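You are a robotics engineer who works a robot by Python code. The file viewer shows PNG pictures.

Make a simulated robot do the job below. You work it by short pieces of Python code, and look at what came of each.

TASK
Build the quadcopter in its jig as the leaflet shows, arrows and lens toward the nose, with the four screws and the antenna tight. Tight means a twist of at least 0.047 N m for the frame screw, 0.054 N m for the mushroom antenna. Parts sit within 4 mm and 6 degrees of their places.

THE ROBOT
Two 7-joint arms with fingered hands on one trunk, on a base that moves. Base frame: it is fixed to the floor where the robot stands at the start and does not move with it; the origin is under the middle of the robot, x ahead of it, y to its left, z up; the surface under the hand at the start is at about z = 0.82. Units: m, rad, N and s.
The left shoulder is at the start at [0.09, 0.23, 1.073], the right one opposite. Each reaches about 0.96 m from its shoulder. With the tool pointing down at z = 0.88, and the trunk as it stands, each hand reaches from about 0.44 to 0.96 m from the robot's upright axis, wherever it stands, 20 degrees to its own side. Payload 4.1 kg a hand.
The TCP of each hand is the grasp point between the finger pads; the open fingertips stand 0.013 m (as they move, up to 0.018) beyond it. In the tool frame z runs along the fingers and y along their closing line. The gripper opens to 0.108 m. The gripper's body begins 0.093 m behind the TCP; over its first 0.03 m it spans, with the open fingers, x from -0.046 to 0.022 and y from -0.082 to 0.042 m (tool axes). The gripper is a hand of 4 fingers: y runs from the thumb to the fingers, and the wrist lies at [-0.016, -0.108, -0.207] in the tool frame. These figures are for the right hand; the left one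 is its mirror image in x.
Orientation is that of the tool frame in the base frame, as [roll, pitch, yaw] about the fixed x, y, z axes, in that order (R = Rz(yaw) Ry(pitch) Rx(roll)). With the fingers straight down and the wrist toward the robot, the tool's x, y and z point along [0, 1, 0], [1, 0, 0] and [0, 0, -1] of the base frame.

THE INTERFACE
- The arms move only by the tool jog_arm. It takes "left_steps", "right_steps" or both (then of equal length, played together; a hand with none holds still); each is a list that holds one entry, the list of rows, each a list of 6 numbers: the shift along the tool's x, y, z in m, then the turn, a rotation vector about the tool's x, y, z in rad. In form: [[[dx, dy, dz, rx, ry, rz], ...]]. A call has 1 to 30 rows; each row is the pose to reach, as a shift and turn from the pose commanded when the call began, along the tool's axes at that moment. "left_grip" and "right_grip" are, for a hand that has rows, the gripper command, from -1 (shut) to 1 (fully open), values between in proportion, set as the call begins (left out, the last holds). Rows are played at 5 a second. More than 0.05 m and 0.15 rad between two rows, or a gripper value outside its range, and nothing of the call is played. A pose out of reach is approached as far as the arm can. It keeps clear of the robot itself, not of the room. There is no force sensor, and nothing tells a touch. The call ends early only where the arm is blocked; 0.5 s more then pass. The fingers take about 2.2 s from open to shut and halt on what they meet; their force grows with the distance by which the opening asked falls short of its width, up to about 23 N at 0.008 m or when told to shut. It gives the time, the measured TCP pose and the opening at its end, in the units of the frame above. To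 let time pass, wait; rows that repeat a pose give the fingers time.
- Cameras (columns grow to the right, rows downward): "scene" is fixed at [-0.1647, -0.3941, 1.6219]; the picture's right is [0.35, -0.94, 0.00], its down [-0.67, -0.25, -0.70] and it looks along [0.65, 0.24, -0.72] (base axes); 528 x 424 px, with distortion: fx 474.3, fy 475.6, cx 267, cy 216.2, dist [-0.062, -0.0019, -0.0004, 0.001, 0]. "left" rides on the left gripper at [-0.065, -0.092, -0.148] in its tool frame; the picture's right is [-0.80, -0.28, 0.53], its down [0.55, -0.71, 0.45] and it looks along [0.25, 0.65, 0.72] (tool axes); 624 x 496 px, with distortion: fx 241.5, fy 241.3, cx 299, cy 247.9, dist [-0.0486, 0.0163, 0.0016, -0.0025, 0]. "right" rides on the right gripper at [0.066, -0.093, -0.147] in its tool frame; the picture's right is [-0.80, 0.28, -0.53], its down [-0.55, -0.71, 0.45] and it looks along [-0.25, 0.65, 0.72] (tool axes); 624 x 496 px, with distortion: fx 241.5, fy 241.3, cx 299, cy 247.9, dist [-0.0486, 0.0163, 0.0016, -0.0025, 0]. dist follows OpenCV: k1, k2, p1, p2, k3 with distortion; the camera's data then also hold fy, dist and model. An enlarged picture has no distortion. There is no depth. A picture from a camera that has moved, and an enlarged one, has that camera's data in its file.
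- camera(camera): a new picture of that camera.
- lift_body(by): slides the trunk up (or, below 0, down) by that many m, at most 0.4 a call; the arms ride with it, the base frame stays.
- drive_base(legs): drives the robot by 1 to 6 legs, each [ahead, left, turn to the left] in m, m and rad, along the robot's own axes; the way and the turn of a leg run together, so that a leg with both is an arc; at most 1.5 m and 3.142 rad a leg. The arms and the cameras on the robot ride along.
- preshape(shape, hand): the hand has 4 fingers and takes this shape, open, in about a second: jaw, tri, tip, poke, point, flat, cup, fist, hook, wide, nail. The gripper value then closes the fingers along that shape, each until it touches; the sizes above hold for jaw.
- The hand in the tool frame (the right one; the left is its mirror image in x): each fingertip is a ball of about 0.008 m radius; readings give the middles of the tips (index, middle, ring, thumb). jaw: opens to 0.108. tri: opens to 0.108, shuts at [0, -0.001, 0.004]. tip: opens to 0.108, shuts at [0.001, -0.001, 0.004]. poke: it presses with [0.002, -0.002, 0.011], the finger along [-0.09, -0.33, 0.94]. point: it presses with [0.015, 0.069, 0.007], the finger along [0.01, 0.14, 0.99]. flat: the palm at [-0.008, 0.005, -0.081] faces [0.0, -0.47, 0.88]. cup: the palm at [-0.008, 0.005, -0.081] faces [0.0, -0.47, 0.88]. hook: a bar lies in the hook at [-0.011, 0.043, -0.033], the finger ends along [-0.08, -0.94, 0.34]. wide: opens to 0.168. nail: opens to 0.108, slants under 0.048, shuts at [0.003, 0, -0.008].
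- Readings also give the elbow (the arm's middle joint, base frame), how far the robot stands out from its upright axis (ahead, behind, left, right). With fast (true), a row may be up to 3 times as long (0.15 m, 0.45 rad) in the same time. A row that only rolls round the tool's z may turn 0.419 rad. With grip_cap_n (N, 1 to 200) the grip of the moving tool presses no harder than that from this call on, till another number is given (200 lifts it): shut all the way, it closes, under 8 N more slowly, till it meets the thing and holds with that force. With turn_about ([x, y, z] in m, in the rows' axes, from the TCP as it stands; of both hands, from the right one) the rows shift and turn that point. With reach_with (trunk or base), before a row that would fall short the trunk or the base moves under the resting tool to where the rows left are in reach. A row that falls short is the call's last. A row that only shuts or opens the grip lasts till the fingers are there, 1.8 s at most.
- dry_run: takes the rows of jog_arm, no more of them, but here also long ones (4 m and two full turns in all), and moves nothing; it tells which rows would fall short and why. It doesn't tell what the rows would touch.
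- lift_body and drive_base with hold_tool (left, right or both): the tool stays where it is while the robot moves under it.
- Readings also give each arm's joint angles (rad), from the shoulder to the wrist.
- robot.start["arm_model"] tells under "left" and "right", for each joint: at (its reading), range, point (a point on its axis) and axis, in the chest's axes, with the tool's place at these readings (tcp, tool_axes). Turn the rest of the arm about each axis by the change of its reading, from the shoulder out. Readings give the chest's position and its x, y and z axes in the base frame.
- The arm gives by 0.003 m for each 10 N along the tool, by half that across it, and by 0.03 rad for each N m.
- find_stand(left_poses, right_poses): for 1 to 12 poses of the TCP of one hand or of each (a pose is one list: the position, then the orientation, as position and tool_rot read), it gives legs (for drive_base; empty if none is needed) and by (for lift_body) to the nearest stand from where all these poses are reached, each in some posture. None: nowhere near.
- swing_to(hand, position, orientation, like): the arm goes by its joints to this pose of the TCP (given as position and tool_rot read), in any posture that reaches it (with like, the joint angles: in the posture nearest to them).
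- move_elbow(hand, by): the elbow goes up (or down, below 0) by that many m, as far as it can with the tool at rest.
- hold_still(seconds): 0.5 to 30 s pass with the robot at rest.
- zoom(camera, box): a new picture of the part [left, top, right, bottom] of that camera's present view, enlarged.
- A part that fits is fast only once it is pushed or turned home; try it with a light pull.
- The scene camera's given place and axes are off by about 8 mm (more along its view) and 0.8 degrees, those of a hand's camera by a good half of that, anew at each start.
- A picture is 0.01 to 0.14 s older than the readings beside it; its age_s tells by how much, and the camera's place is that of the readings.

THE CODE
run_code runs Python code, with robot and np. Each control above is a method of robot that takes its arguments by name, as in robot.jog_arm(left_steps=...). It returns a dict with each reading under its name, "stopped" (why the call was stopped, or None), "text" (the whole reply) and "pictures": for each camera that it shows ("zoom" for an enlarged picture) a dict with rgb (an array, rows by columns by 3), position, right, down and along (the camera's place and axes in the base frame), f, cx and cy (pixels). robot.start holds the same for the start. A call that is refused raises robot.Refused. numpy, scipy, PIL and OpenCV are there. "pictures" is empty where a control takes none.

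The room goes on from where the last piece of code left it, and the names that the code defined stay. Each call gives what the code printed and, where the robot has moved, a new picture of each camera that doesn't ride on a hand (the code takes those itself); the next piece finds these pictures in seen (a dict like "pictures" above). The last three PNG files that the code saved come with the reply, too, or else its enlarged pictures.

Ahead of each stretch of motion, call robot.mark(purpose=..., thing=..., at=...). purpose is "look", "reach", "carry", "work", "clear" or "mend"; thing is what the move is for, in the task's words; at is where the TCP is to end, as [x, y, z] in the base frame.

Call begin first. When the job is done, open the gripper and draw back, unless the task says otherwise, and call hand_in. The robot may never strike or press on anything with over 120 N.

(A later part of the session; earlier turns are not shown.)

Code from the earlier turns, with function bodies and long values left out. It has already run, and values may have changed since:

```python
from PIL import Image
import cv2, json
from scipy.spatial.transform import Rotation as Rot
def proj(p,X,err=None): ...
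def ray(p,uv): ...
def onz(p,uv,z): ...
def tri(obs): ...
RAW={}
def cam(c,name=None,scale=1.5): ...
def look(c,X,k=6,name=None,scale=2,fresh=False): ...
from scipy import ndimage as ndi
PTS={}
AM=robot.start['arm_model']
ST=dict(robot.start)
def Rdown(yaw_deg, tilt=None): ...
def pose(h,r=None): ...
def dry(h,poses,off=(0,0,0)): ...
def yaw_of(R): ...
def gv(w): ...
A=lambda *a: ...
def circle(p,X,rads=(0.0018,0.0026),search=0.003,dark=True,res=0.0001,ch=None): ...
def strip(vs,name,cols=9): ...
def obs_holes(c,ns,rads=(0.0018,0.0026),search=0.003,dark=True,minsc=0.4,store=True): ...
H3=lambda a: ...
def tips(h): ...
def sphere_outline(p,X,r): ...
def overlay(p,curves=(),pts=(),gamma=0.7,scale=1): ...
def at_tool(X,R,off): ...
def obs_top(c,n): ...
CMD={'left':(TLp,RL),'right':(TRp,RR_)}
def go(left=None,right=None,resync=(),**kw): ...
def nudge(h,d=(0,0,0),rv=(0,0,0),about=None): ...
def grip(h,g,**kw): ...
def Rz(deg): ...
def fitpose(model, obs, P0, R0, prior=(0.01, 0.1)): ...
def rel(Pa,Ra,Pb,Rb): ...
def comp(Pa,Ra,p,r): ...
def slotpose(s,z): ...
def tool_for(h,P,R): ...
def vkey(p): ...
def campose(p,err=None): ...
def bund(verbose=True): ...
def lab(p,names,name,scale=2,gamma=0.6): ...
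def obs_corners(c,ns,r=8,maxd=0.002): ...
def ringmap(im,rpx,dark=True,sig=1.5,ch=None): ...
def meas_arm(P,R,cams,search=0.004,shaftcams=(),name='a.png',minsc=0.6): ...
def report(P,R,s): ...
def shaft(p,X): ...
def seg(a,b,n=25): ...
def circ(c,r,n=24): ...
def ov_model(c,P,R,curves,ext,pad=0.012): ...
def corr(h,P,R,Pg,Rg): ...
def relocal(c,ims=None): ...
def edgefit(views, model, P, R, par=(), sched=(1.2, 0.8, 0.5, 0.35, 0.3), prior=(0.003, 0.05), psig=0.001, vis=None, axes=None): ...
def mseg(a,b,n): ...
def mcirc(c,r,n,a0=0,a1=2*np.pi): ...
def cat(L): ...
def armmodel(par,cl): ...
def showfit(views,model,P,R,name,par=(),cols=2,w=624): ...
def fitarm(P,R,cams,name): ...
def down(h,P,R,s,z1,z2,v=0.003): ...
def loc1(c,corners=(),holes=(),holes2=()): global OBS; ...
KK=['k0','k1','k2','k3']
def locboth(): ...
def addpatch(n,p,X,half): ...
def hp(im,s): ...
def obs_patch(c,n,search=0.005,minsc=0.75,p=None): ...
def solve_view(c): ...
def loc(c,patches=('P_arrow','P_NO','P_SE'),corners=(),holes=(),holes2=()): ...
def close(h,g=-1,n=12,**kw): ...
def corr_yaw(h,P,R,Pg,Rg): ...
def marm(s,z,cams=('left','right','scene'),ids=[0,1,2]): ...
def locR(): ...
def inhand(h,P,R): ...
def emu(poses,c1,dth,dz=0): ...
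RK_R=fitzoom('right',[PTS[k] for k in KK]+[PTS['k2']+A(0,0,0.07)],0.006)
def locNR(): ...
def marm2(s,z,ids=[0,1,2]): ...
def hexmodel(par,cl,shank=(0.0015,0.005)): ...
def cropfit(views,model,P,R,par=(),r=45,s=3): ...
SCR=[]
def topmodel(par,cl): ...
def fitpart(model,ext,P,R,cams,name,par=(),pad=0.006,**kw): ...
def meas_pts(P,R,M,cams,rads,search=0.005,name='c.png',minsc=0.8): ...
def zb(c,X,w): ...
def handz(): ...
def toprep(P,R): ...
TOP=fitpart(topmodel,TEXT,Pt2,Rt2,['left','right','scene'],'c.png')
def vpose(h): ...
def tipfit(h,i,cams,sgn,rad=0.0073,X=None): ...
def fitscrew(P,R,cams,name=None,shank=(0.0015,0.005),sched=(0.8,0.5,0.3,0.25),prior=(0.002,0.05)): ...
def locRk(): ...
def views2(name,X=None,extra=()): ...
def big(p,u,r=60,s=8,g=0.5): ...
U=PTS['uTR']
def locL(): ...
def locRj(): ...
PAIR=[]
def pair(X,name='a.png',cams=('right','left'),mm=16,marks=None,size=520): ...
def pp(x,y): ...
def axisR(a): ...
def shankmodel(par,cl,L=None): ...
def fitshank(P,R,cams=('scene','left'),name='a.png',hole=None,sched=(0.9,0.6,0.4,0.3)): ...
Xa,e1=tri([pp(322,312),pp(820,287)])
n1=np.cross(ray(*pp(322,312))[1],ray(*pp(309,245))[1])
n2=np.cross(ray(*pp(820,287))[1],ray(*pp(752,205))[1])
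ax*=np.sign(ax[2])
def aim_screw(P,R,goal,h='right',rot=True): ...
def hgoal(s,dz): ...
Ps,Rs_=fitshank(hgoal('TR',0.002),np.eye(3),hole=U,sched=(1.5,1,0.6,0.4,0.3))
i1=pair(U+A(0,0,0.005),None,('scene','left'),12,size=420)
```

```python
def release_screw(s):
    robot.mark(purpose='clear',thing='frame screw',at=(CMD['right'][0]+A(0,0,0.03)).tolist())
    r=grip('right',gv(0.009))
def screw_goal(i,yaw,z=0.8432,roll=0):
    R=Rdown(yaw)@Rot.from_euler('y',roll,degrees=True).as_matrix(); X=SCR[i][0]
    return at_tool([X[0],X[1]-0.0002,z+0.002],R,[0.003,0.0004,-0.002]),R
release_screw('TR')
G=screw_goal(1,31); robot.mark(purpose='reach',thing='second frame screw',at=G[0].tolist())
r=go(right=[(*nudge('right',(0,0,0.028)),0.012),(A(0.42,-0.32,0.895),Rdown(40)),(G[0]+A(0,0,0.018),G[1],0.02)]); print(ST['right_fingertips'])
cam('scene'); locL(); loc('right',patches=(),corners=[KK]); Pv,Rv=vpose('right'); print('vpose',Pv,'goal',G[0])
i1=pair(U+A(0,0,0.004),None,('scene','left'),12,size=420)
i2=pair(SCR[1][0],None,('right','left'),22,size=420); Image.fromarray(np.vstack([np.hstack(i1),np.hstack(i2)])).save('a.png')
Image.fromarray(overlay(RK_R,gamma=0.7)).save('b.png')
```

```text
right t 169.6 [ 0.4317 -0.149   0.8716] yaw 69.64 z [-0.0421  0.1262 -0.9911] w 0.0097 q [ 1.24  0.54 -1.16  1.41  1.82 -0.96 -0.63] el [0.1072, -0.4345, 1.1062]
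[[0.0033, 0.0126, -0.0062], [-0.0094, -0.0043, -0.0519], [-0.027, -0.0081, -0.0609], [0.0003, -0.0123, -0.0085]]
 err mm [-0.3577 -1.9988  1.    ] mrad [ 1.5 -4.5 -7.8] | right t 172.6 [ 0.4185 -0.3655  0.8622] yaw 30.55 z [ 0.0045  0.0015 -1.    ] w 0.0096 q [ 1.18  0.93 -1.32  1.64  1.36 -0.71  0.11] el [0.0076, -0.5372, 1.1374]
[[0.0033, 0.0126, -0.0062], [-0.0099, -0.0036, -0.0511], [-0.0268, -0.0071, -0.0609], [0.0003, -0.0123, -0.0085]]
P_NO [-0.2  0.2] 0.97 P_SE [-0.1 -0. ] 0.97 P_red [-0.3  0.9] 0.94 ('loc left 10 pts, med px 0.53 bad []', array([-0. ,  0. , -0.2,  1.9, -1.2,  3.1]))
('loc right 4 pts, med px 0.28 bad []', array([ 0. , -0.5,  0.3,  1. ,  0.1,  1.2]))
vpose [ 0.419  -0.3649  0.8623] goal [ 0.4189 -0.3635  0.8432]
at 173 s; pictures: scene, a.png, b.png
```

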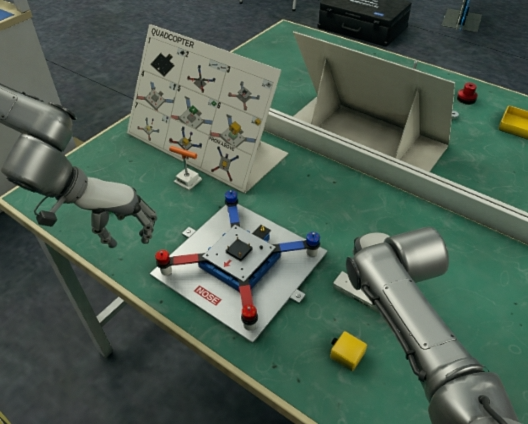

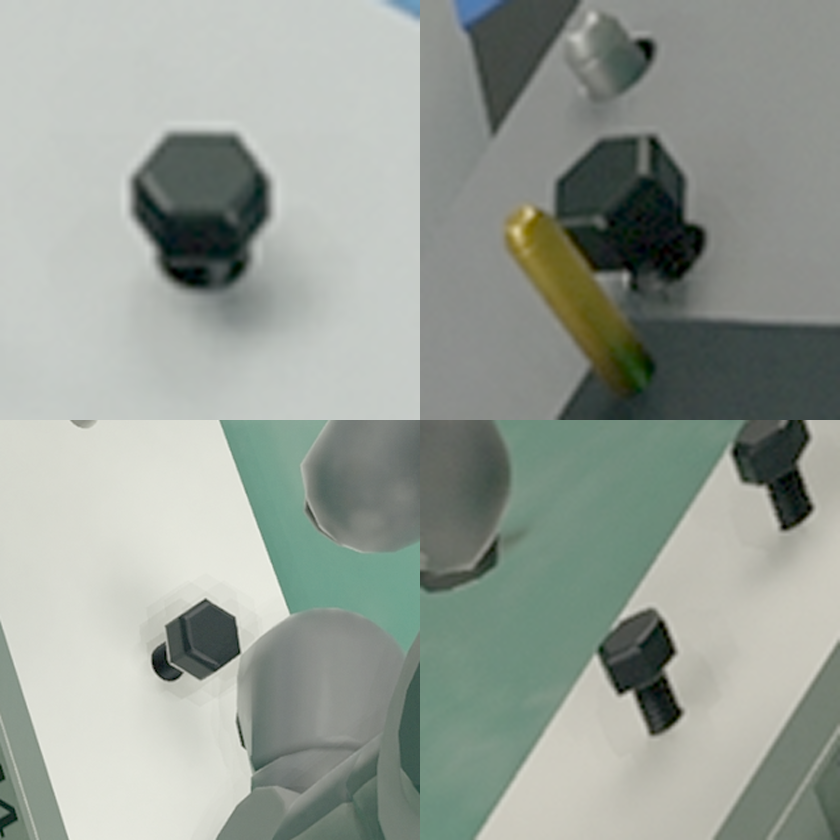

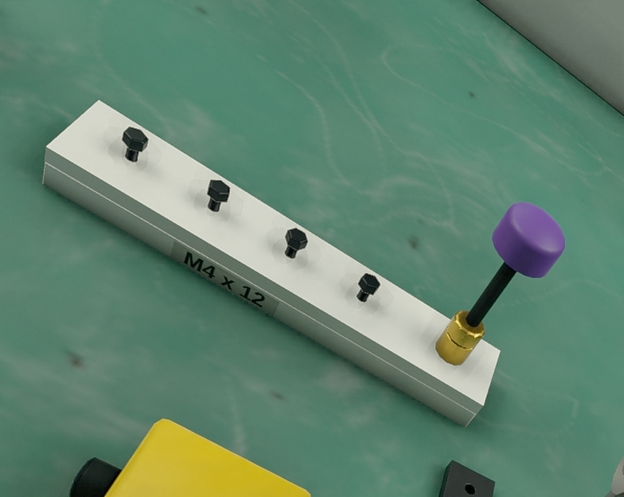

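```python
def refit_rack_screw(i):
    P,R=SCR[i]; P=A(P[0],P[1],PTS['k0'][2]+0.010); p=look('right',P,6); m=lambda par,cl: hexmodel(par,cl,None)
    P2,R2,_=edgefit([p],m,P,Rz(np.degrees(np.arctan2(R[1,0],R[0,0]))),sched=(1,0.6,0.4,0.3),prior=(0.002,0.01)); P2=onz(p,proj(p,P2),P[2]); print('screw',P2,'moved mm',(P2-SCR[i][0])*1000); SCR[i]=(P2+A(0,0.0002,0),R2)
def pinch(i,yaw,roll=0):
    refit_rack_screw(i); G=screw_goal(i,yaw,roll=roll); Pv,Rv=vpose('right'); Pc,Rc=CMD['right']
    t=(Pc+G[0]-Pv,Rc); r=go(right=[(t[0]+A(0,0,0.008),t[1],0.006),(*t,0.004)])
    loc('right',patches=(),corners=[KK]); Pv,Rv=vpose('right'); print('pinch error in tool mm',Rv.T@(Pv-G[0])*1000)
    return Rv.T@(Pv-G[0])
e=pinch(1,31); X=SCR[1][0]-A(0,0,0.002); cam('left'); i1=pair(X,None,size=420)
if np.abs(e).max()<0.0009:
    r=close('right',n=3,grip_cap_n=4); cam('left'); cam('right'); i1+=pair(X,None,('left',),size=420)
Image.fromarray(np.hstack(i1)).save('a.png')
```

```text
fit: [('right', 44, 0.02)] P [ 0.4148 -0.361   0.8525] ypr [-28.95   0.22   0.42] 
screw [ 0.4179 -0.3611  0.8482] moved mm [ 0.291  -0.5402 -0.3846]
 err mm [ 0.4744 -0.9265  0.4701] mrad [ 1.5 -4.5 -5.8] | right t 174.1 [ 0.4195 -0.3634  0.8426] yaw 30.67 z [ 0.0045  0.0015 -1.    ] w 0.0096 q [ 1.15  0.91 -1.32  1.63  1.33 -0.69  0.11] el [0.01, -0.5378, 1.1276]
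('loc right 4 pts, med px 0.23 bad []', array([ 0.6,  0.2, -0.4, -0.6,  1.3,  1.4]))
pinch error in tool mm [-0.4998  0.223   0.0245]
right t 175.4 [ 0.4176 -0.364   0.8425] yaw 30.61 z [ 0.0048  0.0028 -1.    ] w 0.0 q [ 1.15  0.91 -1.32  1.63  1.34 -0.69  0.11] el [0.0098, -0.5375, 1.1322]
[[0.0025, 0.0069, -0.0066], [-0.0085, -0.0042, -0.0562], [-0.0269, -0.0071, -0.0649], [0.0019, -0.0092, -0.0073]]
at 175 s; pictures: scene, a.png
```

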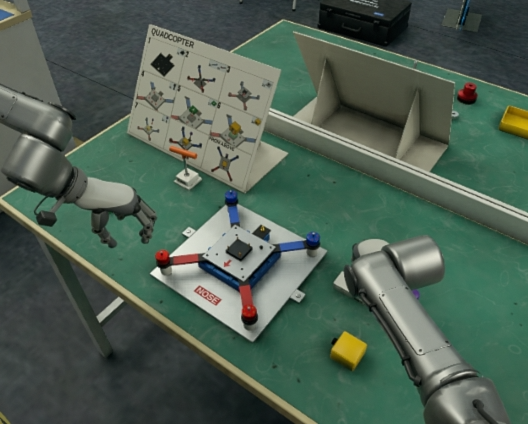

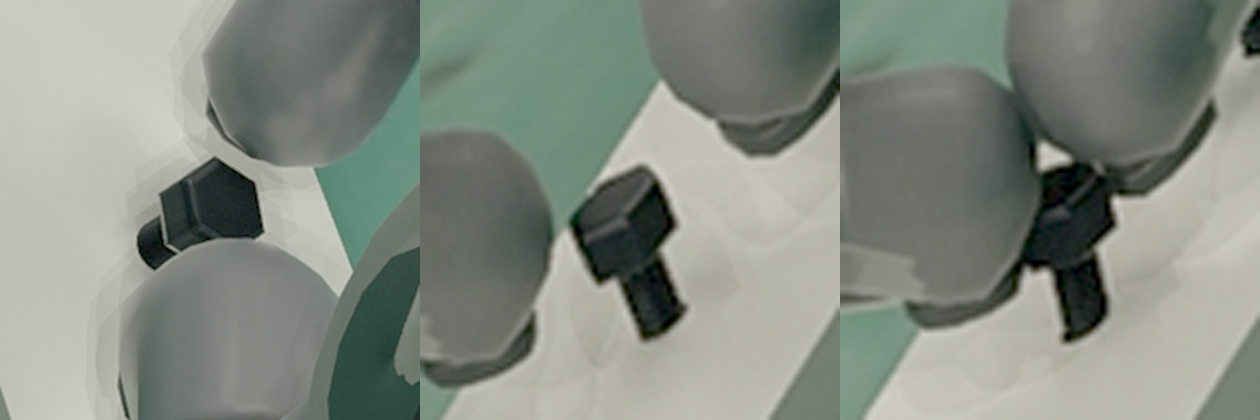

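```python
def lean(i):
    cam('left'); X=SCR[i][0]-A(0,0,0.010); p=look('left',X,6)
    # shank direction in the picture against the vertical
    g=p['rgb'].astype(float).mean(2); u0=proj(p,X); up=proj(p,X+A(0,0,0.001))-u0; sc=np.linalg.norm(up); up/=sc; rt=A(-up[1],up[0]); out=[]
    for h in np.arange(1.5,4.6,0.5):
        s=np.arange(-5,5.01,0.1); q=u0+up*h*sc+np.outer(s*sc,rt); v=ndi.map_coordinates(g,[q[:,1],q[:,0]],order=1); w=v<(v.min()+np.percentile(v,80))/2; lab,n=ndi.label(w); k=lab[np.argmin(v+np.abs(s)*3)]; out.append((h,s[lab==k].mean()))
    out=np.array(out); a=np.polyfit(out[:,0],out[:,1],1); print('lean in left view deg %.1f (+ right)'%np.degrees(np.arctan(a[0])),np.round(out[:,1],1)); return np.degrees(np.arctan(a[0]))
lean(1)
r=go(right=[nudge('right',CMD['right'][1]@A(0,0.0017,0))]); print(ST['right_fingertips']); lean(1); _=pair(X,'a.png',('left',),size=420)
```

```text
lean in left view deg 0.6 (+ right) [-0.1 -0.1  0.   0.1  0.2  0.2 -0.3]
 err mm [ 1.2172 -0.7021  1.1701] mrad [ 2.4 -3.9 -5.8] | right t 176.0 [ 0.4217 -0.3623  0.8433] yaw 30.66 z [ 0.004   0.0023 -1.    ] w 0.0 q [ 1.15  0.91 -1.32  1.62  1.34 -0.69  0.1 ] el [0.015, -0.5339, 1.1297]
[[0.0025, 0.0069, -0.0066], [-0.0086, -0.0038, -0.0599], [-0.0272, -0.0064, -0.068], [0.0019, -0.0092, -0.0073]]
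lean in left view deg -14.0 (+ right) [-1.  -1.  -1.  -1.  -1.  -1.7 -1.7]
at 176 s; pictures: scene, a.png
```

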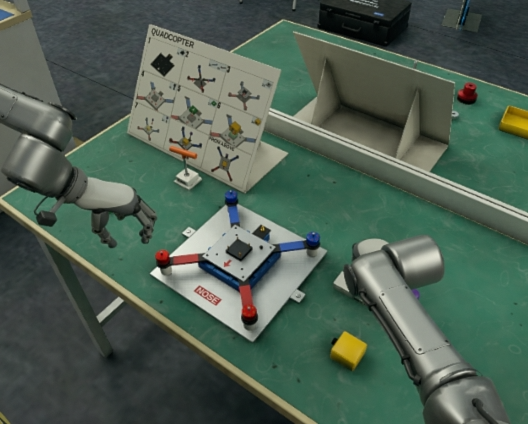

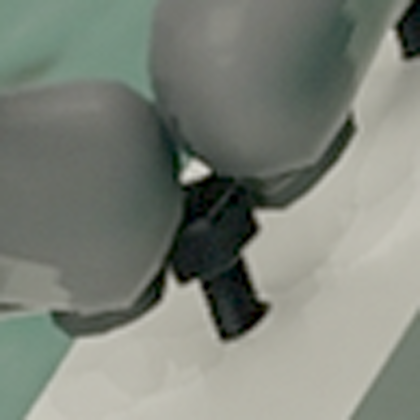

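```python
robot.mark(purpose='carry',thing='second frame screw',at=(CMD['right'][0]+A(0,0,0.005)).tolist())
r=go(right=[(*nudge('right',(0,0,0.0055)),0.002)]); print(ST['right_fingertips']); cam('left'); _=pair(X,'a.png',('left',),size=420)
```

```text
err mm [-0.5828 -1.4021  0.7701] mrad [ 2.4 -3.9 -3.8] | right t 177.2 [ 0.4199 -0.363   0.8484] yaw 30.78 z [ 0.0039  0.0024 -1.    ] w 0.0 q [ 1.16  0.91 -1.32  1.63  1.34 -0.7   0.11] el [0.0099, -0.5371, 1.1308]
[[0.0025, 0.0069, -0.0066], [-0.0091, -0.0043, -0.0584], [-0.0271, -0.006, -0.0671], [0.0021, -0.0078, -0.0088]]
at 177 s; pictures: scene, a.png
```

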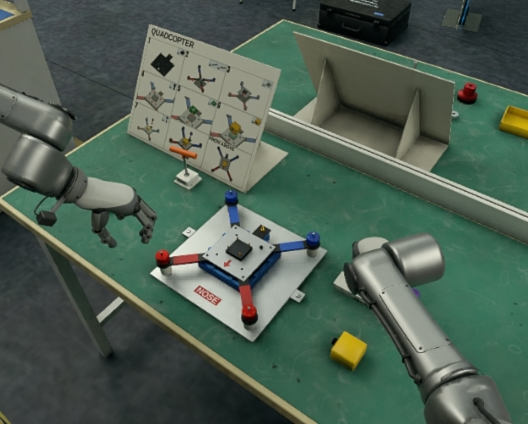

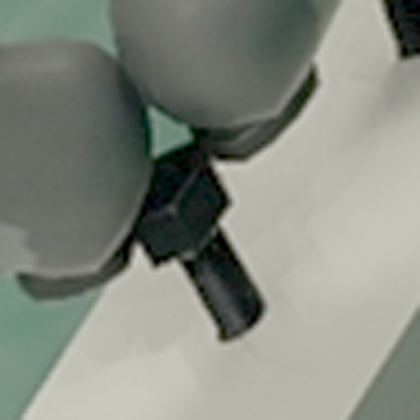

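```python
robot.mark(purpose='mend',thing='second frame screw, held only by its top edge',at=(CMD['right'][0]-A(0,0,0.005)).tolist())
P,R=CMD['right']; t=nudge('right',R@A(0,-0.0005,0)+A(0,0,-0.005),R[:,0]*np.radians(-8),about=P+R@A(0.003,0.002,-0.002))
r=go(right=[CMD['right'],(*t,0.003,0.06)],rg=gv(0.006))
r=close('right',n=3,grip_cap_n=4); cam('left'); cam('right'); _=pair(X,'a.png',('right','left'),size=420)
```

```text
err mm [-0.0095 -2.1979  0.029 ] mrad [-0.5 -4.9 -3.8] | right t 179.5 [ 0.4203 -0.3639  0.8424] yaw 30.80 z [ 0.1245  0.0707 -0.9897] w 0.006 q [ 1.07  0.94 -1.28  1.67  1.27 -0.55  0.11] el [-0.0119, -0.5461, 1.1138]
right t 181.0 [ 0.4209 -0.3633  0.8434] yaw 30.80 z [ 0.1245  0.0707 -0.9897] w 0.0 q [ 1.07  0.95 -1.28  1.67  1.27 -0.55  0.11] el [-0.0119, -0.5461, 1.1138]
[[0.0031, 0.0079, -0.0071], [-0.0086, -0.0044, -0.0586], [-0.0262, -0.0068, -0.0666], [0.0024, -0.0071, -0.0077]]
at 181 s; pictures: scene, a.png
```

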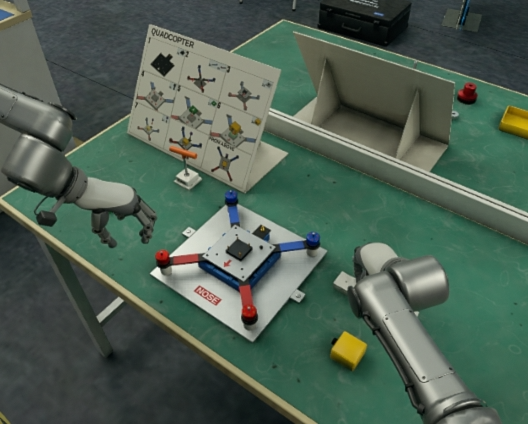

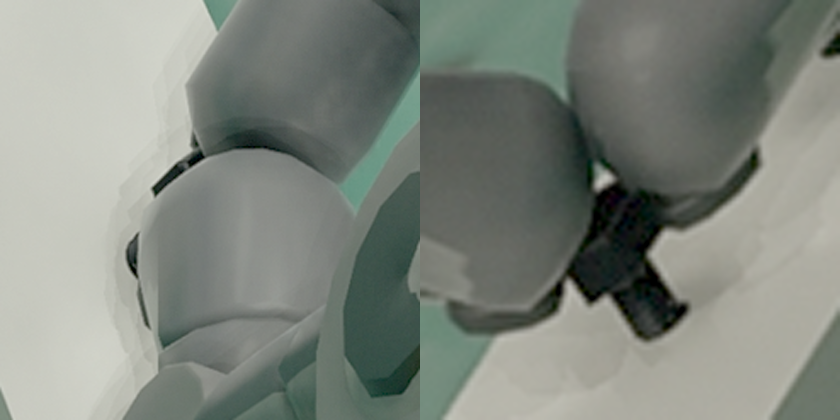

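```python
robot.mark(purpose='carry',thing='second frame screw',at=(CMD['right'][0]+A(0,0,0.005)).tolist())
t=nudge('right',Rdown(31)@A(0,-0.0015,0)); r=go(right=[t,t,(t[0]+A(0,0,0.0055),t[1],0.002)]); print(ST['right_fingertips']); cam('left'); _=pair(X,'a.png',('left',),size=520)
```

```text
err mm [ 1.4763 -1.1254 -0.771 ] mrad [-0.5 -4.9 -3.8] | right t 182.7 [ 0.4205 -0.3636  0.8471] yaw 30.80 z [ 0.1245  0.0707 -0.9897] w 0.0 q [ 1.08  0.95 -1.28  1.68  1.27 -0.56  0.11] el [-0.0124, -0.5469, 1.1159]
[[0.0031, 0.0079, -0.0071], [-0.0083, -0.0037, -0.0591], [-0.0262, -0.0068, -0.0666], [0.0024, -0.0071, -0.0077]]
at 183 s; pictures: scene, a.png
```

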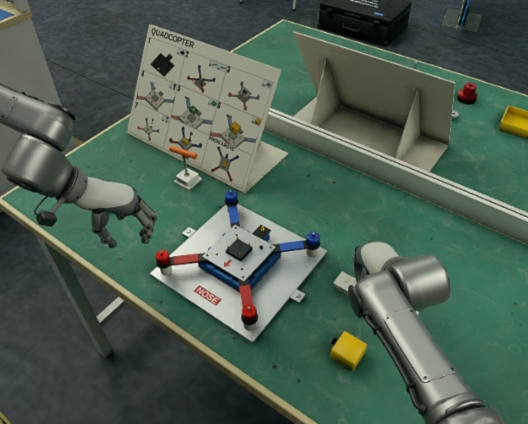

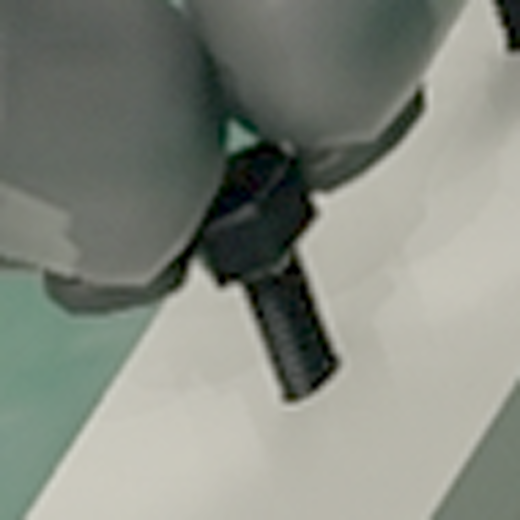

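```python
def carry_screw(s,yaw,name):
    P,R=CMD['right']; U=PTS['u'+s]; RP=Rz(yaw-yaw_of(R))@R; tipoff=R.T@(P+R@A(0.003,0.0005,-0.002)-A(0,0,0.0145)-P)
    Tg=at_tool([U[0],U[1],U[2]+0.0045],RP,tipoff); robot.mark(purpose='carry',thing=name,at=Tg.tolist())
    mid=P+(Tg-P)*0.25; mid[2]=0.895; top=Tg+(P-Tg)*0.08; top[2]=0.907
    r=go(right=[(P+A(0,0,0.012),R,0.006),(mid,Rz((yaw-yaw_of(R))*0.3)@R,0.025,0.12),(top,RP,0.025,0.12),(Tg,RP,0.01)]); print(ST['right_fingertips'])
    cam('scene'); locL(); return U
def find_tip(guess,cams=('scene','left'),hole=None,rng=0.004):
    # coarse search of the hanging shank, then the edge fit
    vs=[look(c,guess,6) for c in cams]; G=[ndi.gaussian_filter(np.log(p['rgb'].astype(np.float32).mean(2)+12),1.0) for p in vs]; best=[]
    a=np.arange(-rng,rng+1e-9,0.0004); D=np.array(np.meshgrid(a,a,a[np.abs(a)<=0.003])).reshape(3,-1).T; sc=np.zeros(len(D))
    for p,g in zip(vs,G):
        cl=campose(p)[0]-guess; d=cl[:2]/np.linalg.norm(cl[:2]); n=A(-d[1],d[0],0); f=A(d[0],d[1],0)
        val=lambda o: ndi.map_coordinates(g,proj(p,guess+D+o).T[::-1],order=1)
        for z in(0.0008,0.0018,0.0028):
            for s in(-1,1): sc+=np.clip(val(n*s*0.0027+A(0,0,z))-val(n*s*0.0012+A(0,0,z)),-1,0.8)
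        sc+=3*np.clip(val(f*0.0016-A(0,0,0.0012))-val(f*0.0016+A(0,0,0.0012)),-1,0.8)
    return fitshank(guess+D[np.argmax(sc)],np.eye(3),cams,hole=hole)
U=carry_screw('TL',70,'second frame screw to the tail left hole')
Ps,Rs_=find_tip(U+A(0,0,0.0045),hole=U)
```

```text
err mm [ 1.6249 -0.9314 -0.007 ] mrad [ 2.5  1.2 -3.5] | right t 187.0 [ 0.4508 -0.088   0.8817] yaw 69.78 z [ 0.0469  0.1331 -0.99  ] w 0.0 q [ 1.29  0.47 -1.23  1.44  1.72 -0.81 -0.53] el [0.1248, -0.4065, 1.1192]
[[0.0031, 0.0079, -0.0071], [-0.0093, -0.0034, -0.0582], [-0.0271, -0.0069, -0.066], [0.0024, -0.0071, -0.0077]]
P_NO [-0.3  0.8] 0.98 P_SE [-0.2  0.6] 0.97 P_red [-0.5  1.3] 0.95 ('loc left 10 pts, med px 0.51 bad []', array([ 0. , -0.3, -0.1,  1.7, -0.8,  1.2]))
 fit: [('scene', 30, 0.09), ('left', 29, 0.11)] P [ 0.4474 -0.0868  0.8712] ypr [ 7.08 -0.12  1.39] 
tip [ 0.4474 -0.0868  0.8712] lean deg (x,y) [ 0.1 -1.4] tip-hole mm [ 1.02 -0.92  6.42]
at 187 s; pictures: scene, a.png
```

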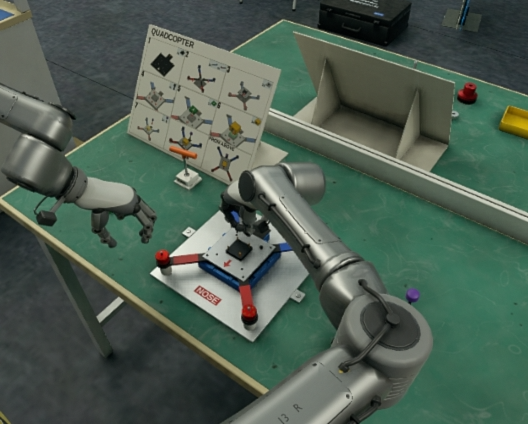

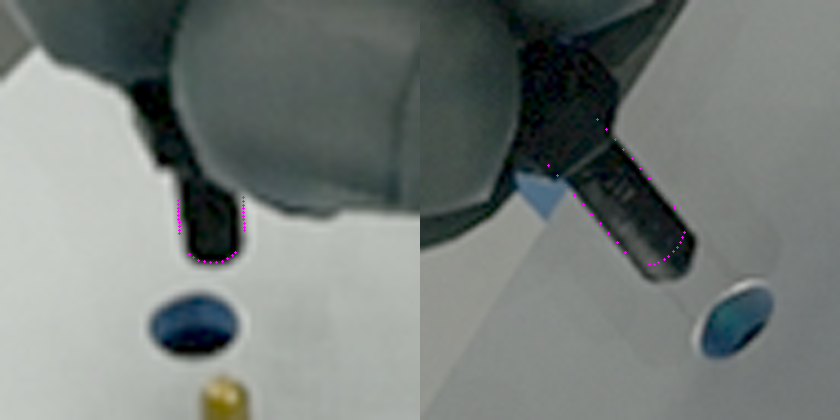

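```python
print(Ps,Rs_)
print(pose('right'),CMD['right'])
```

```text
[ 0.4474 -0.0868  0.8712] [[ 1.      0.      0.0009]
 [ 0.      0.9997 -0.0243]
 [-0.0009  0.0243  0.9997]]
(array([ 0.4508, -0.088 ,  0.8817]), array([[-0.9385,  0.3421,  0.0469],
       [ 0.3453,  0.929 ,  0.1331],
       [ 0.002 ,  0.1411, -0.99  ]])) (array([ 0.4492, -0.0871,  0.8817]), array([[-0.9397,  0.3387,  0.0476],
       [ 0.342 ,  0.9305,  0.1308],
       [-0.    ,  0.1392, -0.9903]]))
at 187 s; pictures: none, as the robot has not moved
```

```python
robot.mark(purpose='carry',thing='frame screw 2',at=hgoal('TL',0.006).tolist())
r=go(right=[(*aim_screw(Ps,Rs_,hgoal('TL',0.002),rot=False),0.004,0.05)])
cam('scene'); locL(); U=PTS['uTL']
Ps,Rs_=fitshank(hgoal('TL',0.002),np.eye(3),hole=U,sched=(1.5,1,.6,.4,.3))
```

```text
err mm [ 1.0324 -1.7554 -0.1919] mrad [ 2.5  1.2 -3.5] | right t 188.0 [ 0.4494 -0.0878  0.8771] yaw 69.78 z [ 0.0469  0.1331 -0.99  ] w 0.0 q [ 1.28  0.47 -1.24  1.44  1.72 -0.8  -0.53] el [0.125, -0.4075, 1.1149]
P_NO [-0.3  0.8] 0.98 P_SE [-0.2  0.6] 0.97 P_red [-0.4  1.4] 0.94 ('loc left 9 pts, med px 0.48 bad []', array([ 0.1, -0.2, -0.2,  2.2, -1.2,  1.8]))
 fit: [('scene', 30, 0.11), ('left', 30, 0.05)] P [ 0.447  -0.0855  0.8661] ypr [-9.32 -2.65  2.9 ] 
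tip [ 0.447  -0.0855  0.8661] lean deg (x,y) [-3.1 -2.4] tip-hole mm [0.62 0.36 1.33]
at 188 s; pictures: scene, a.png
```

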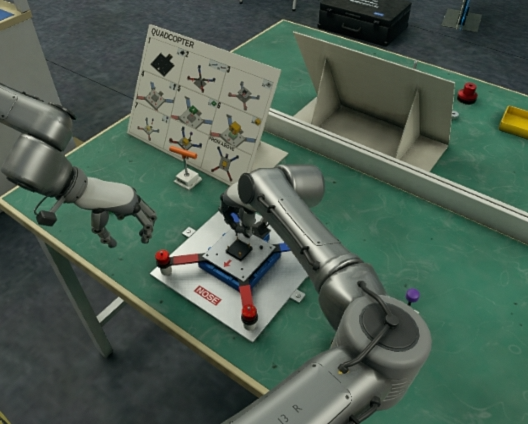

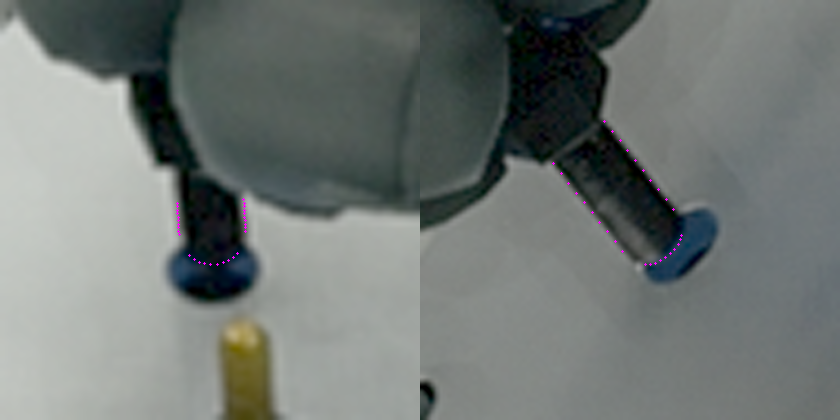

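```python
P,R=CMD['right']
r=go(right=[(P+A(-0.0003,-0.0001,-0.0025),R,0.003),(P+A(-0.0002,0,-0.0078),R,0.003)])
cam('scene'); locL(); pair(U+A(0,0,0.005),'a.png',('scene','left'),14);
```

```text
err mm [-0.4676 -0.7554  1.4081] mrad [ 2.5  1.2 -3.5] | right t 189.5 [ 0.4477 -0.0868  0.8709] yaw 69.78 z [ 0.0469  0.1331 -0.99  ] w 0.0 q [ 1.27  0.46 -1.24  1.43  1.71 -0.8  -0.53] el [0.125, -0.4047, 1.1108]
P_NO [-0.3  0.9] 0.98 P_SE [-0.2  0.7] 0.97 P_red [-0.5  1.4] 0.94 ('loc left 10 pts, med px 0.53 bad []', array([ 0. , -0.3, -0.1,  1.8, -0.7,  1.4]))
at 189 s; pictures: scene, a.png
```

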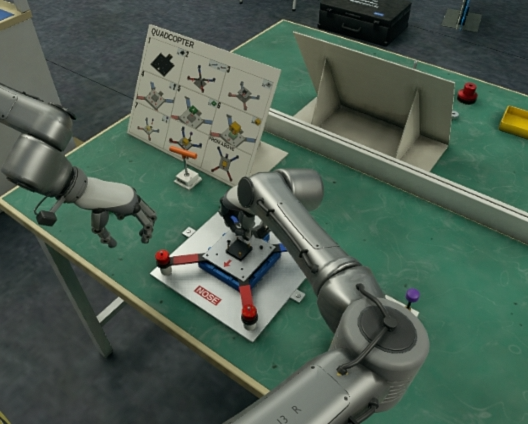

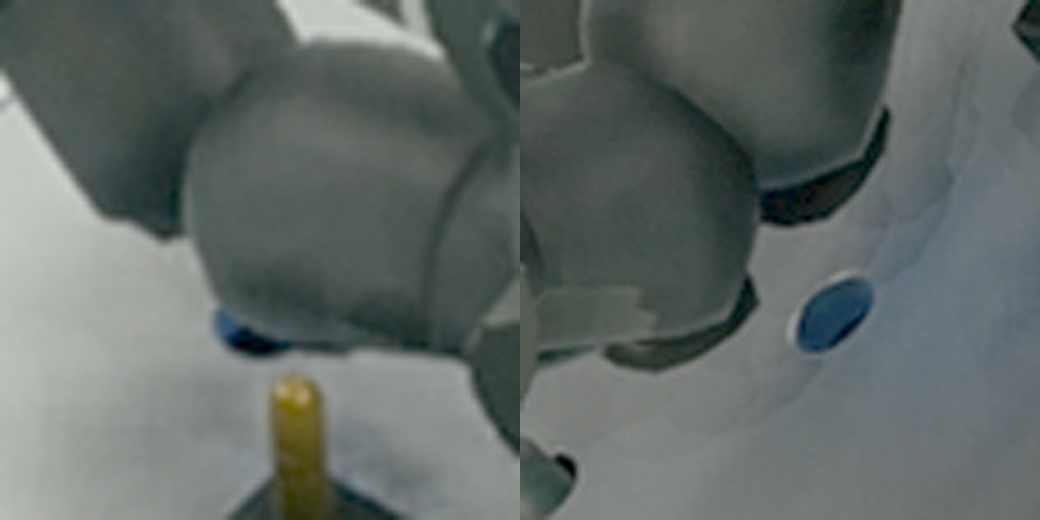

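```python
print(ST['right_fingertips'])
cam('right')
pair(U+A(0,0,0.005),'a.png',('scene','left','right'),45,size=600);
cam('left','b.png',2)
cam('right','c.png',2)
```

```text
[[0.0034, 0.0057, -0.007], [-0.0102, -0.0032, -0.0591], [-0.0272, -0.0066, -0.0668], [0.0029, -0.0048, -0.0093]]
at 189 s; pictures: a.png, b.png, c.png
```

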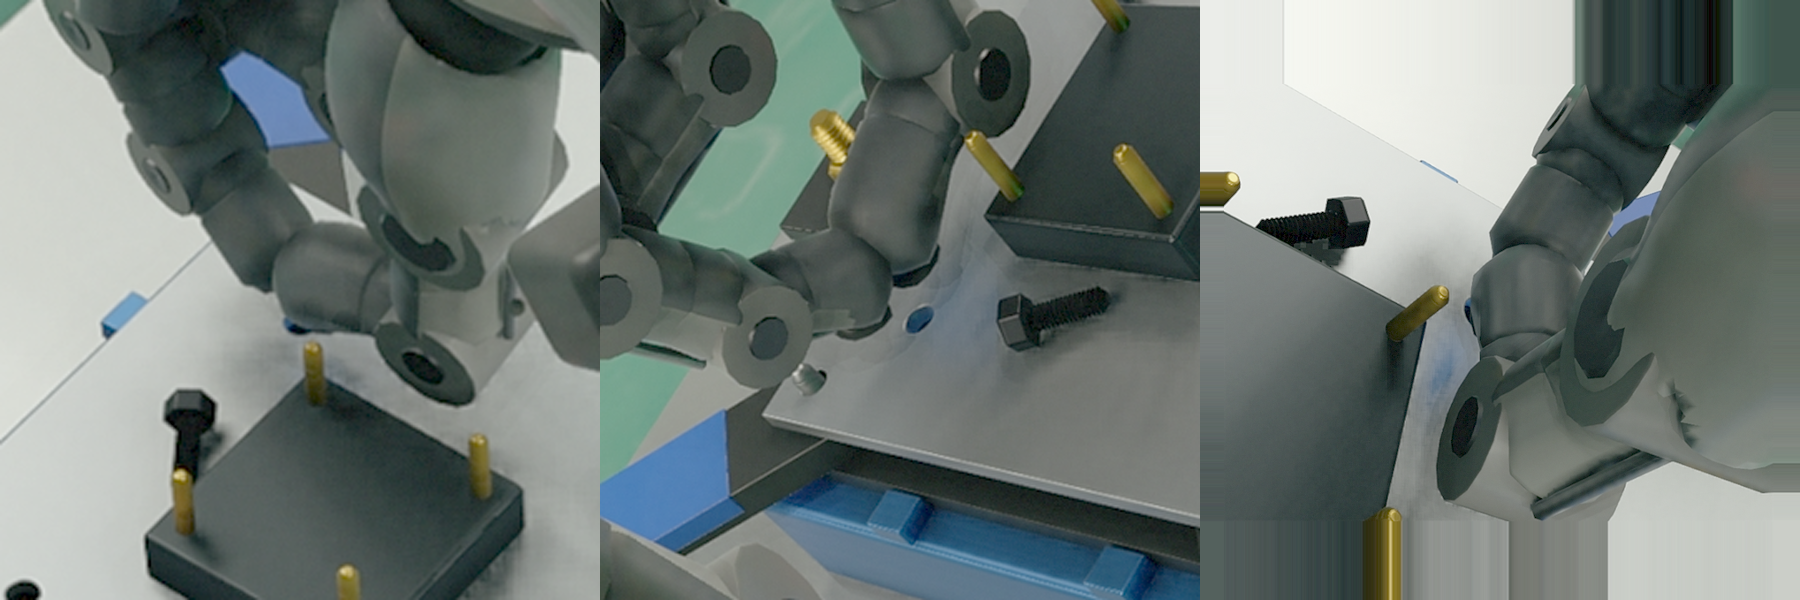

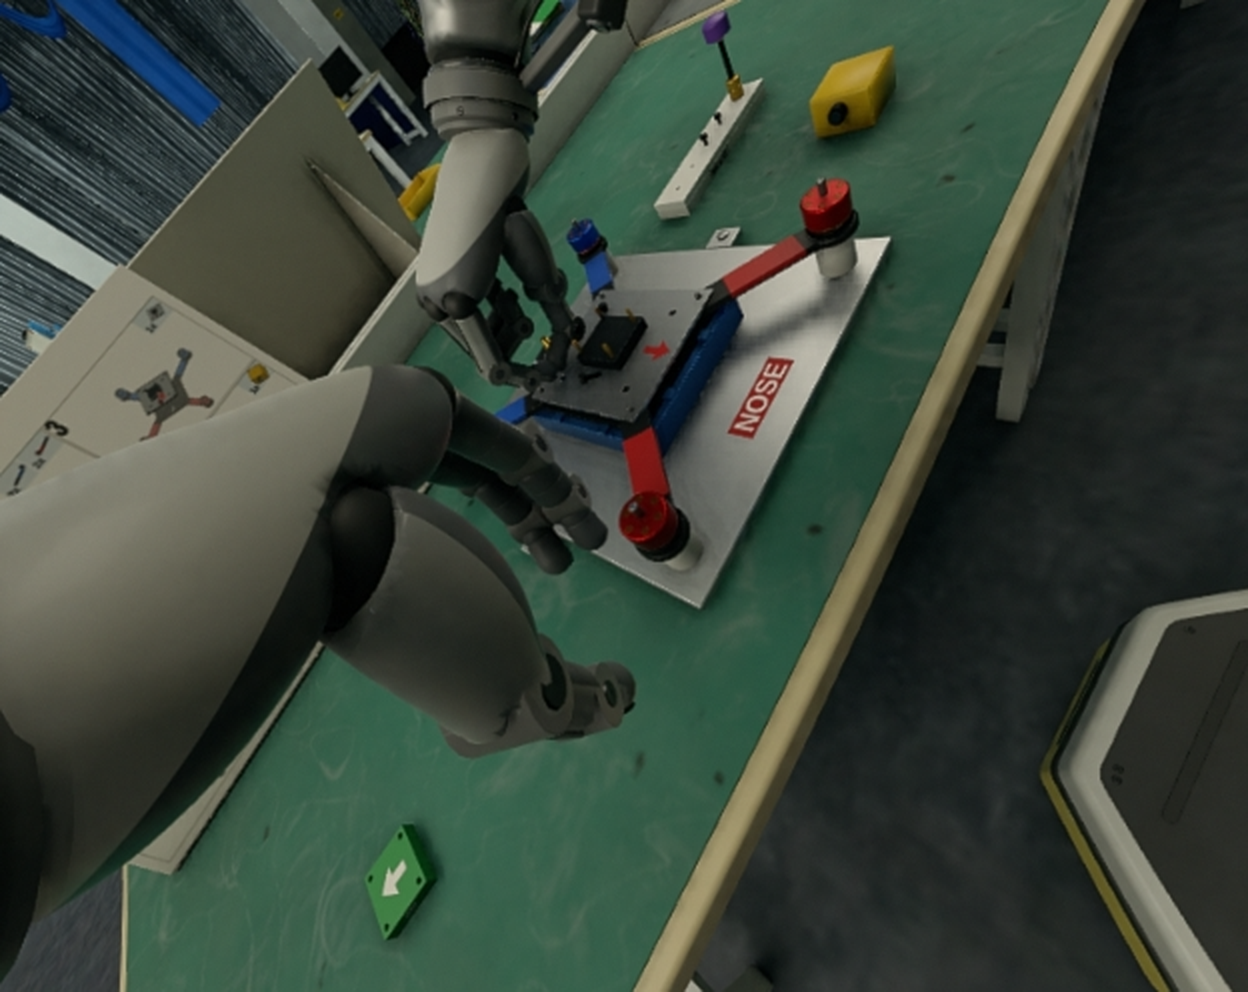

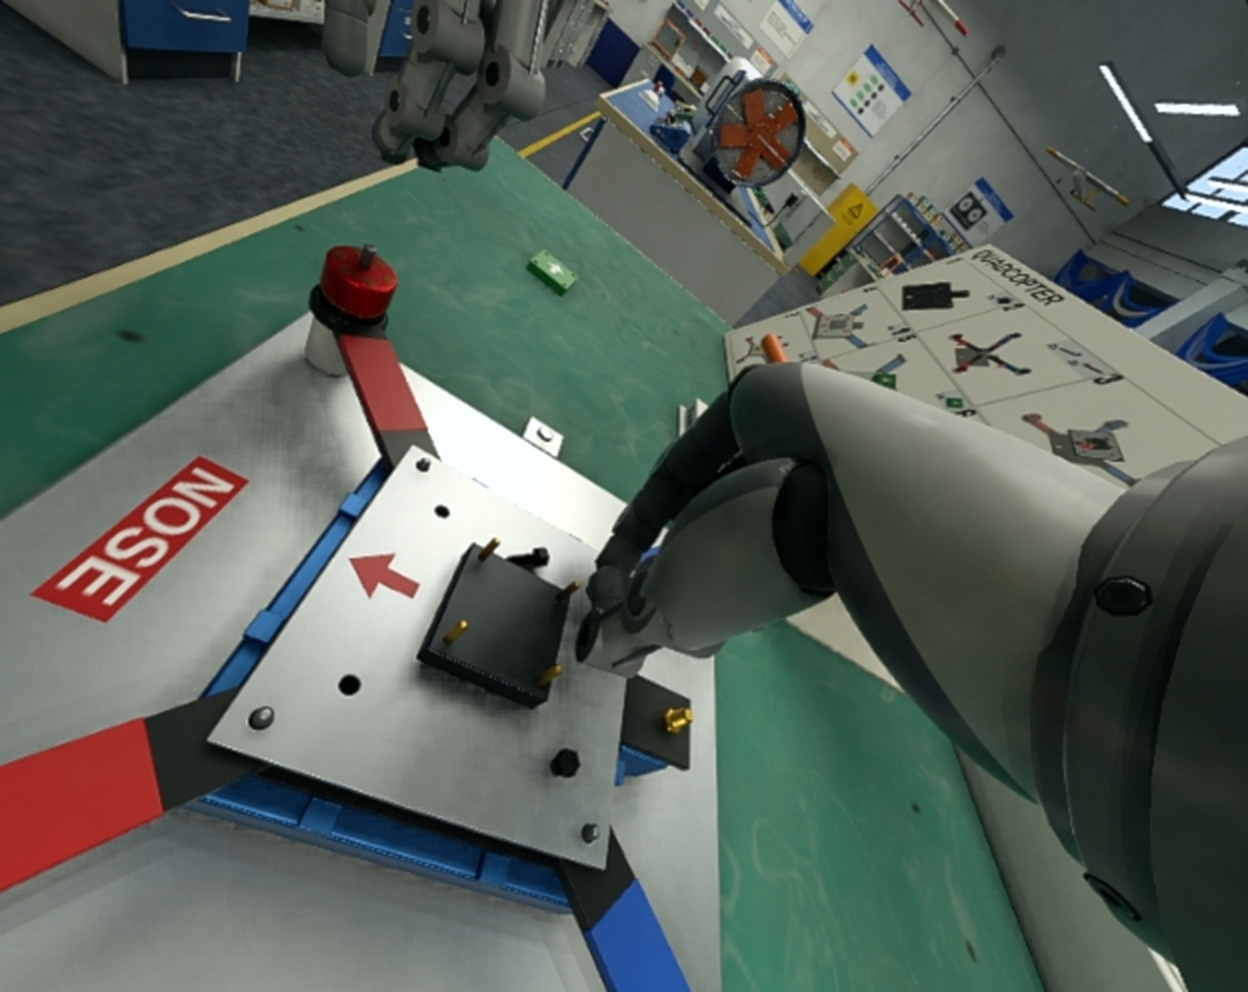

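```python
pair(U+A(0,0,0.005),'a.png',('scene','left','right'),45,size=600);
```

```text
at 189 s; pictures: a.png
```

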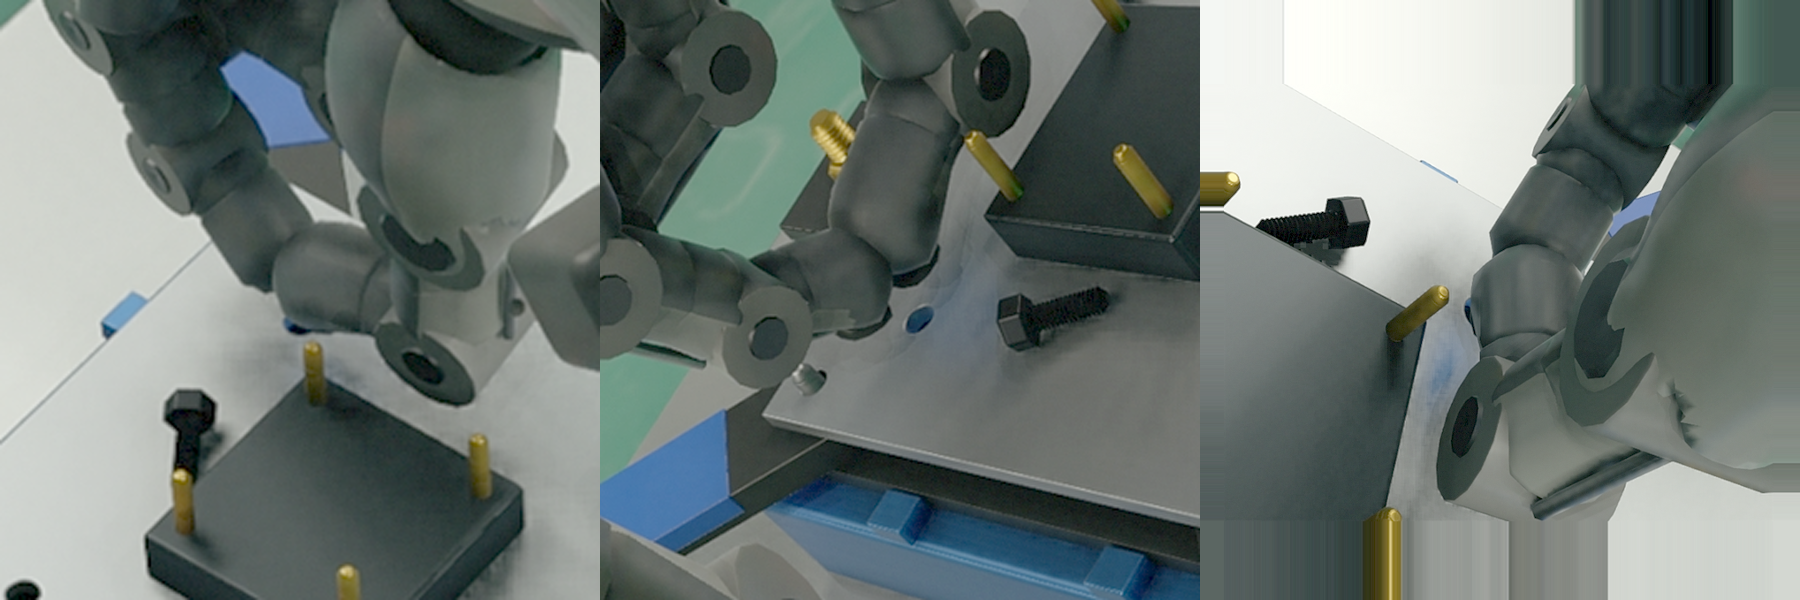

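```python
def jig(X):
    d=np.array(X)-TOP[0] if isinstance(TOP,tuple) else np.array(X)-TOP
    return Rz(-164.26)@d
print(TOP)
Hd,e=tri([pp(190,412),pp(1018,321),pp(1348,223)]); print('head',Hd,e,jig(Hd)*1000)
Tp=onz(*pp(1104,296),0.867); print('tip',Tp,jig(Tp)*1000)
pair(A(0.447,-0.083,0.872),'a.png',('scene','left','right'),18,size=600);
P,R=pose('right'); print(P,R)
```

```text
(array([ 0.4062, -0.1082,  0.865 ]), array([[-0.9625, -0.2712, -0.003 ],
       [ 0.2712, -0.9625,  0.0004],
       [-0.003 , -0.0004,  1.    ]]))
head [ 0.4212 -0.0788  0.8688] [0.0002315577381943371, 0.00021573545371763778, 0.00012251862467386427] [ -6.4701 -32.2941   3.8235]
tip [ 0.4087 -0.0829  0.867 ] [  4.4328 -24.9926   2.0275]
[ 0.4477 -0.0868  0.8709] [[-0.9385  0.3421  0.0469]
 [ 0.3453  0.929   0.1331]
 [ 0.002   0.1411 -0.99  ]]
at 189 s; pictures: a.png
```

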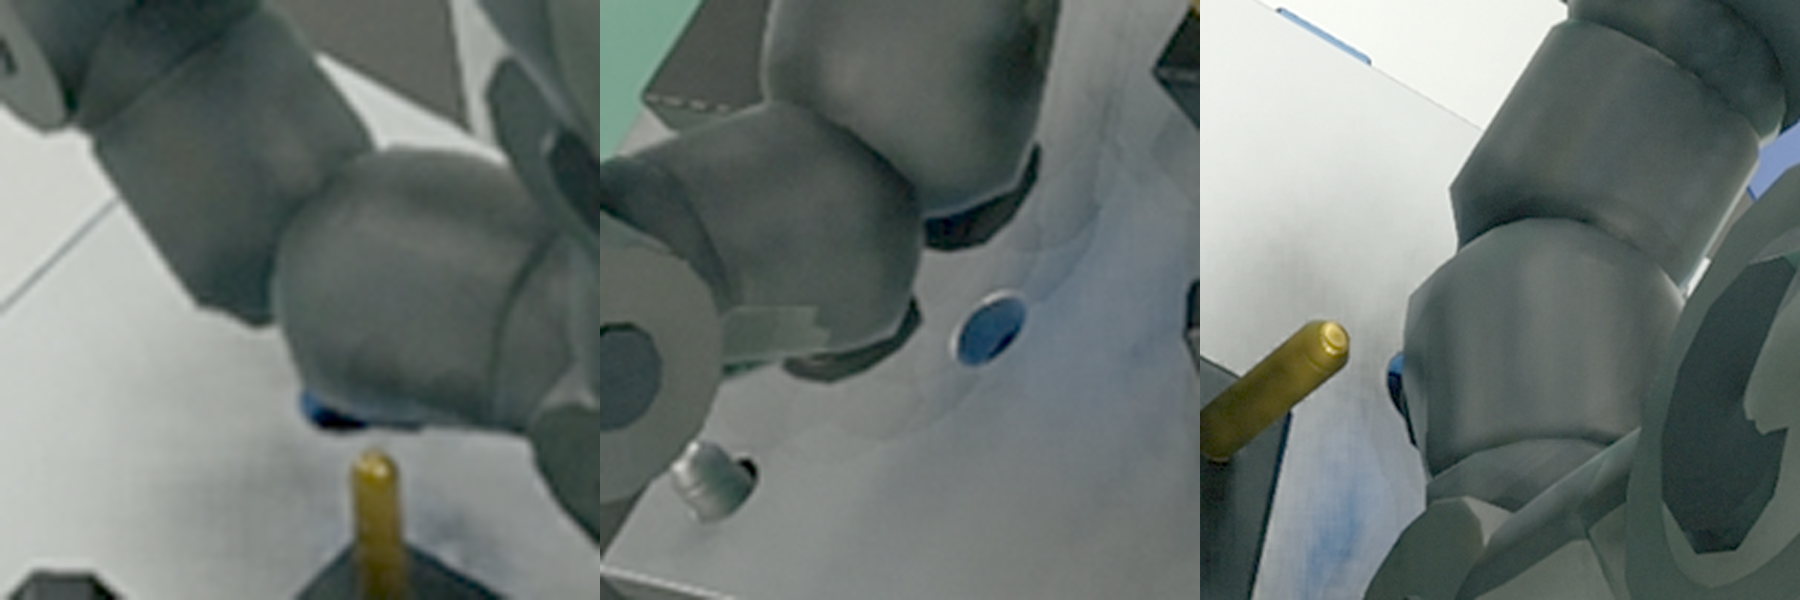

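```python
Rx_=lambda a: Rot.from_euler('x',a,degrees=True).as_matrix(); Ry_=lambda a: Rot.from_euler('y',a,degrees=True).as_matrix()
ps=RAW['scene']
E=[onz(ps,A(*u),0.822) for u in[(8,197),(140,300),(255,388)]]; print([np.round(jig(e)*1000) for e in E])
print('jig base corners',[np.round(jig(onz(ps,A(*u),0.828))*1000) for u in[(151,274),(255,338)]])
print(np.array(AM['right']['range']))
chest=np.array(ST['chest']) if 'chest' in ST else None
print([k for k in ST.keys()])
P0,R0=pose('right')
print(dry('right',[(P0+A(0,0,0.03),R0),(Hd+A(0,0,0.03),Rdown(108)@Rx_(-20)),(Hd+A(0,0,0.012),Rdown(108)@Rx_(-20))]))
for nm in('NL','NR','TL'):
  for yaw in(40,57,74,90,108):
    for b in(75,):
        R=Rdown(yaw)@Ry_(-b)
        print(nm,yaw,b,np.round(R[:,0],2),dry('right',[(P0+A(0,0,0.05),R0),(PTS['u'+nm]+A(0,0,0.06),R),(PTS['u'+nm]+A(0,0,0.012),R)]))
```

```text
[array([ 173., -600.,  -43.]), array([ 189., -107.,  -43.]), array([200., 189., -43.])]
jig base corners [array([ 132., -132.,  -37.]), array([124., 133., -37.])]
[[-1.1519  2.9671]
 [-0.4014  2.5656]
 [-2.5656  2.5656]
 [ 0.0349  2.5133]
 [-2.8623  2.8623]
 [-2.0071  2.0071]
 [-3.002   3.002 ]]
['stopped', 'text', 't', 'left_position', 'left_tool_rot', 'left_width', 'left_shape', 'left_fingertips', 'left_joint angles', 'left_elbow', 'right_position', 'right_tool_rot', 'right_width', 'right_shape', 'right_fingertips', 'right_joint angles', 'right_elbow', 'trunk travel left (down, up)', 'robot x, y, heading', 'stands out', 'chest position', 'chest axes', 'pictures', 'arm_model', "left joints allow a turn about the tool's z of", "right joints allow a turn about the tool's z of"]
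every row is in reach
NL 40 75 [-0.17  0.2  -0.97] every row is in reach
NL 57 75 [-0.22  0.14 -0.97] every row is in reach
NL 74 75 [-0.25  0.07 -0.97] every row is in reach
NL 90 75 [-0.26  0.   -0.97] every row is in reach
NL 108 75 [-0.25 -0.08 -0.97] every row is in reach
NR 40 75 [-0.17  0.2  -0.97] every row is in reach
NR 57 75 [-0.22  0.14 -0.97] every row is in reach
NR 74 75 [-0.25  0.07 -0.97] every row is in reach
NR 90 75 [-0.26  0.   -0.97] every row is in reach
NR 108 75 [-0.25 -0.08 -0.97] every row is in reach
TL 40 75 [-0.17  0.2  -0.97] every row is in reach
TL 57 75 [-0.22  0.14 -0.97] every row is in reach
TL 74 75 [-0.25  0.07 -0.97] every row is in reach
TL 90 75 [-0.26  0.   -0.97] every row is in reach
TL 108 75 [-0.25 -0.08 -0.97] every row is in reach
at 189 s; pictures: scene
```

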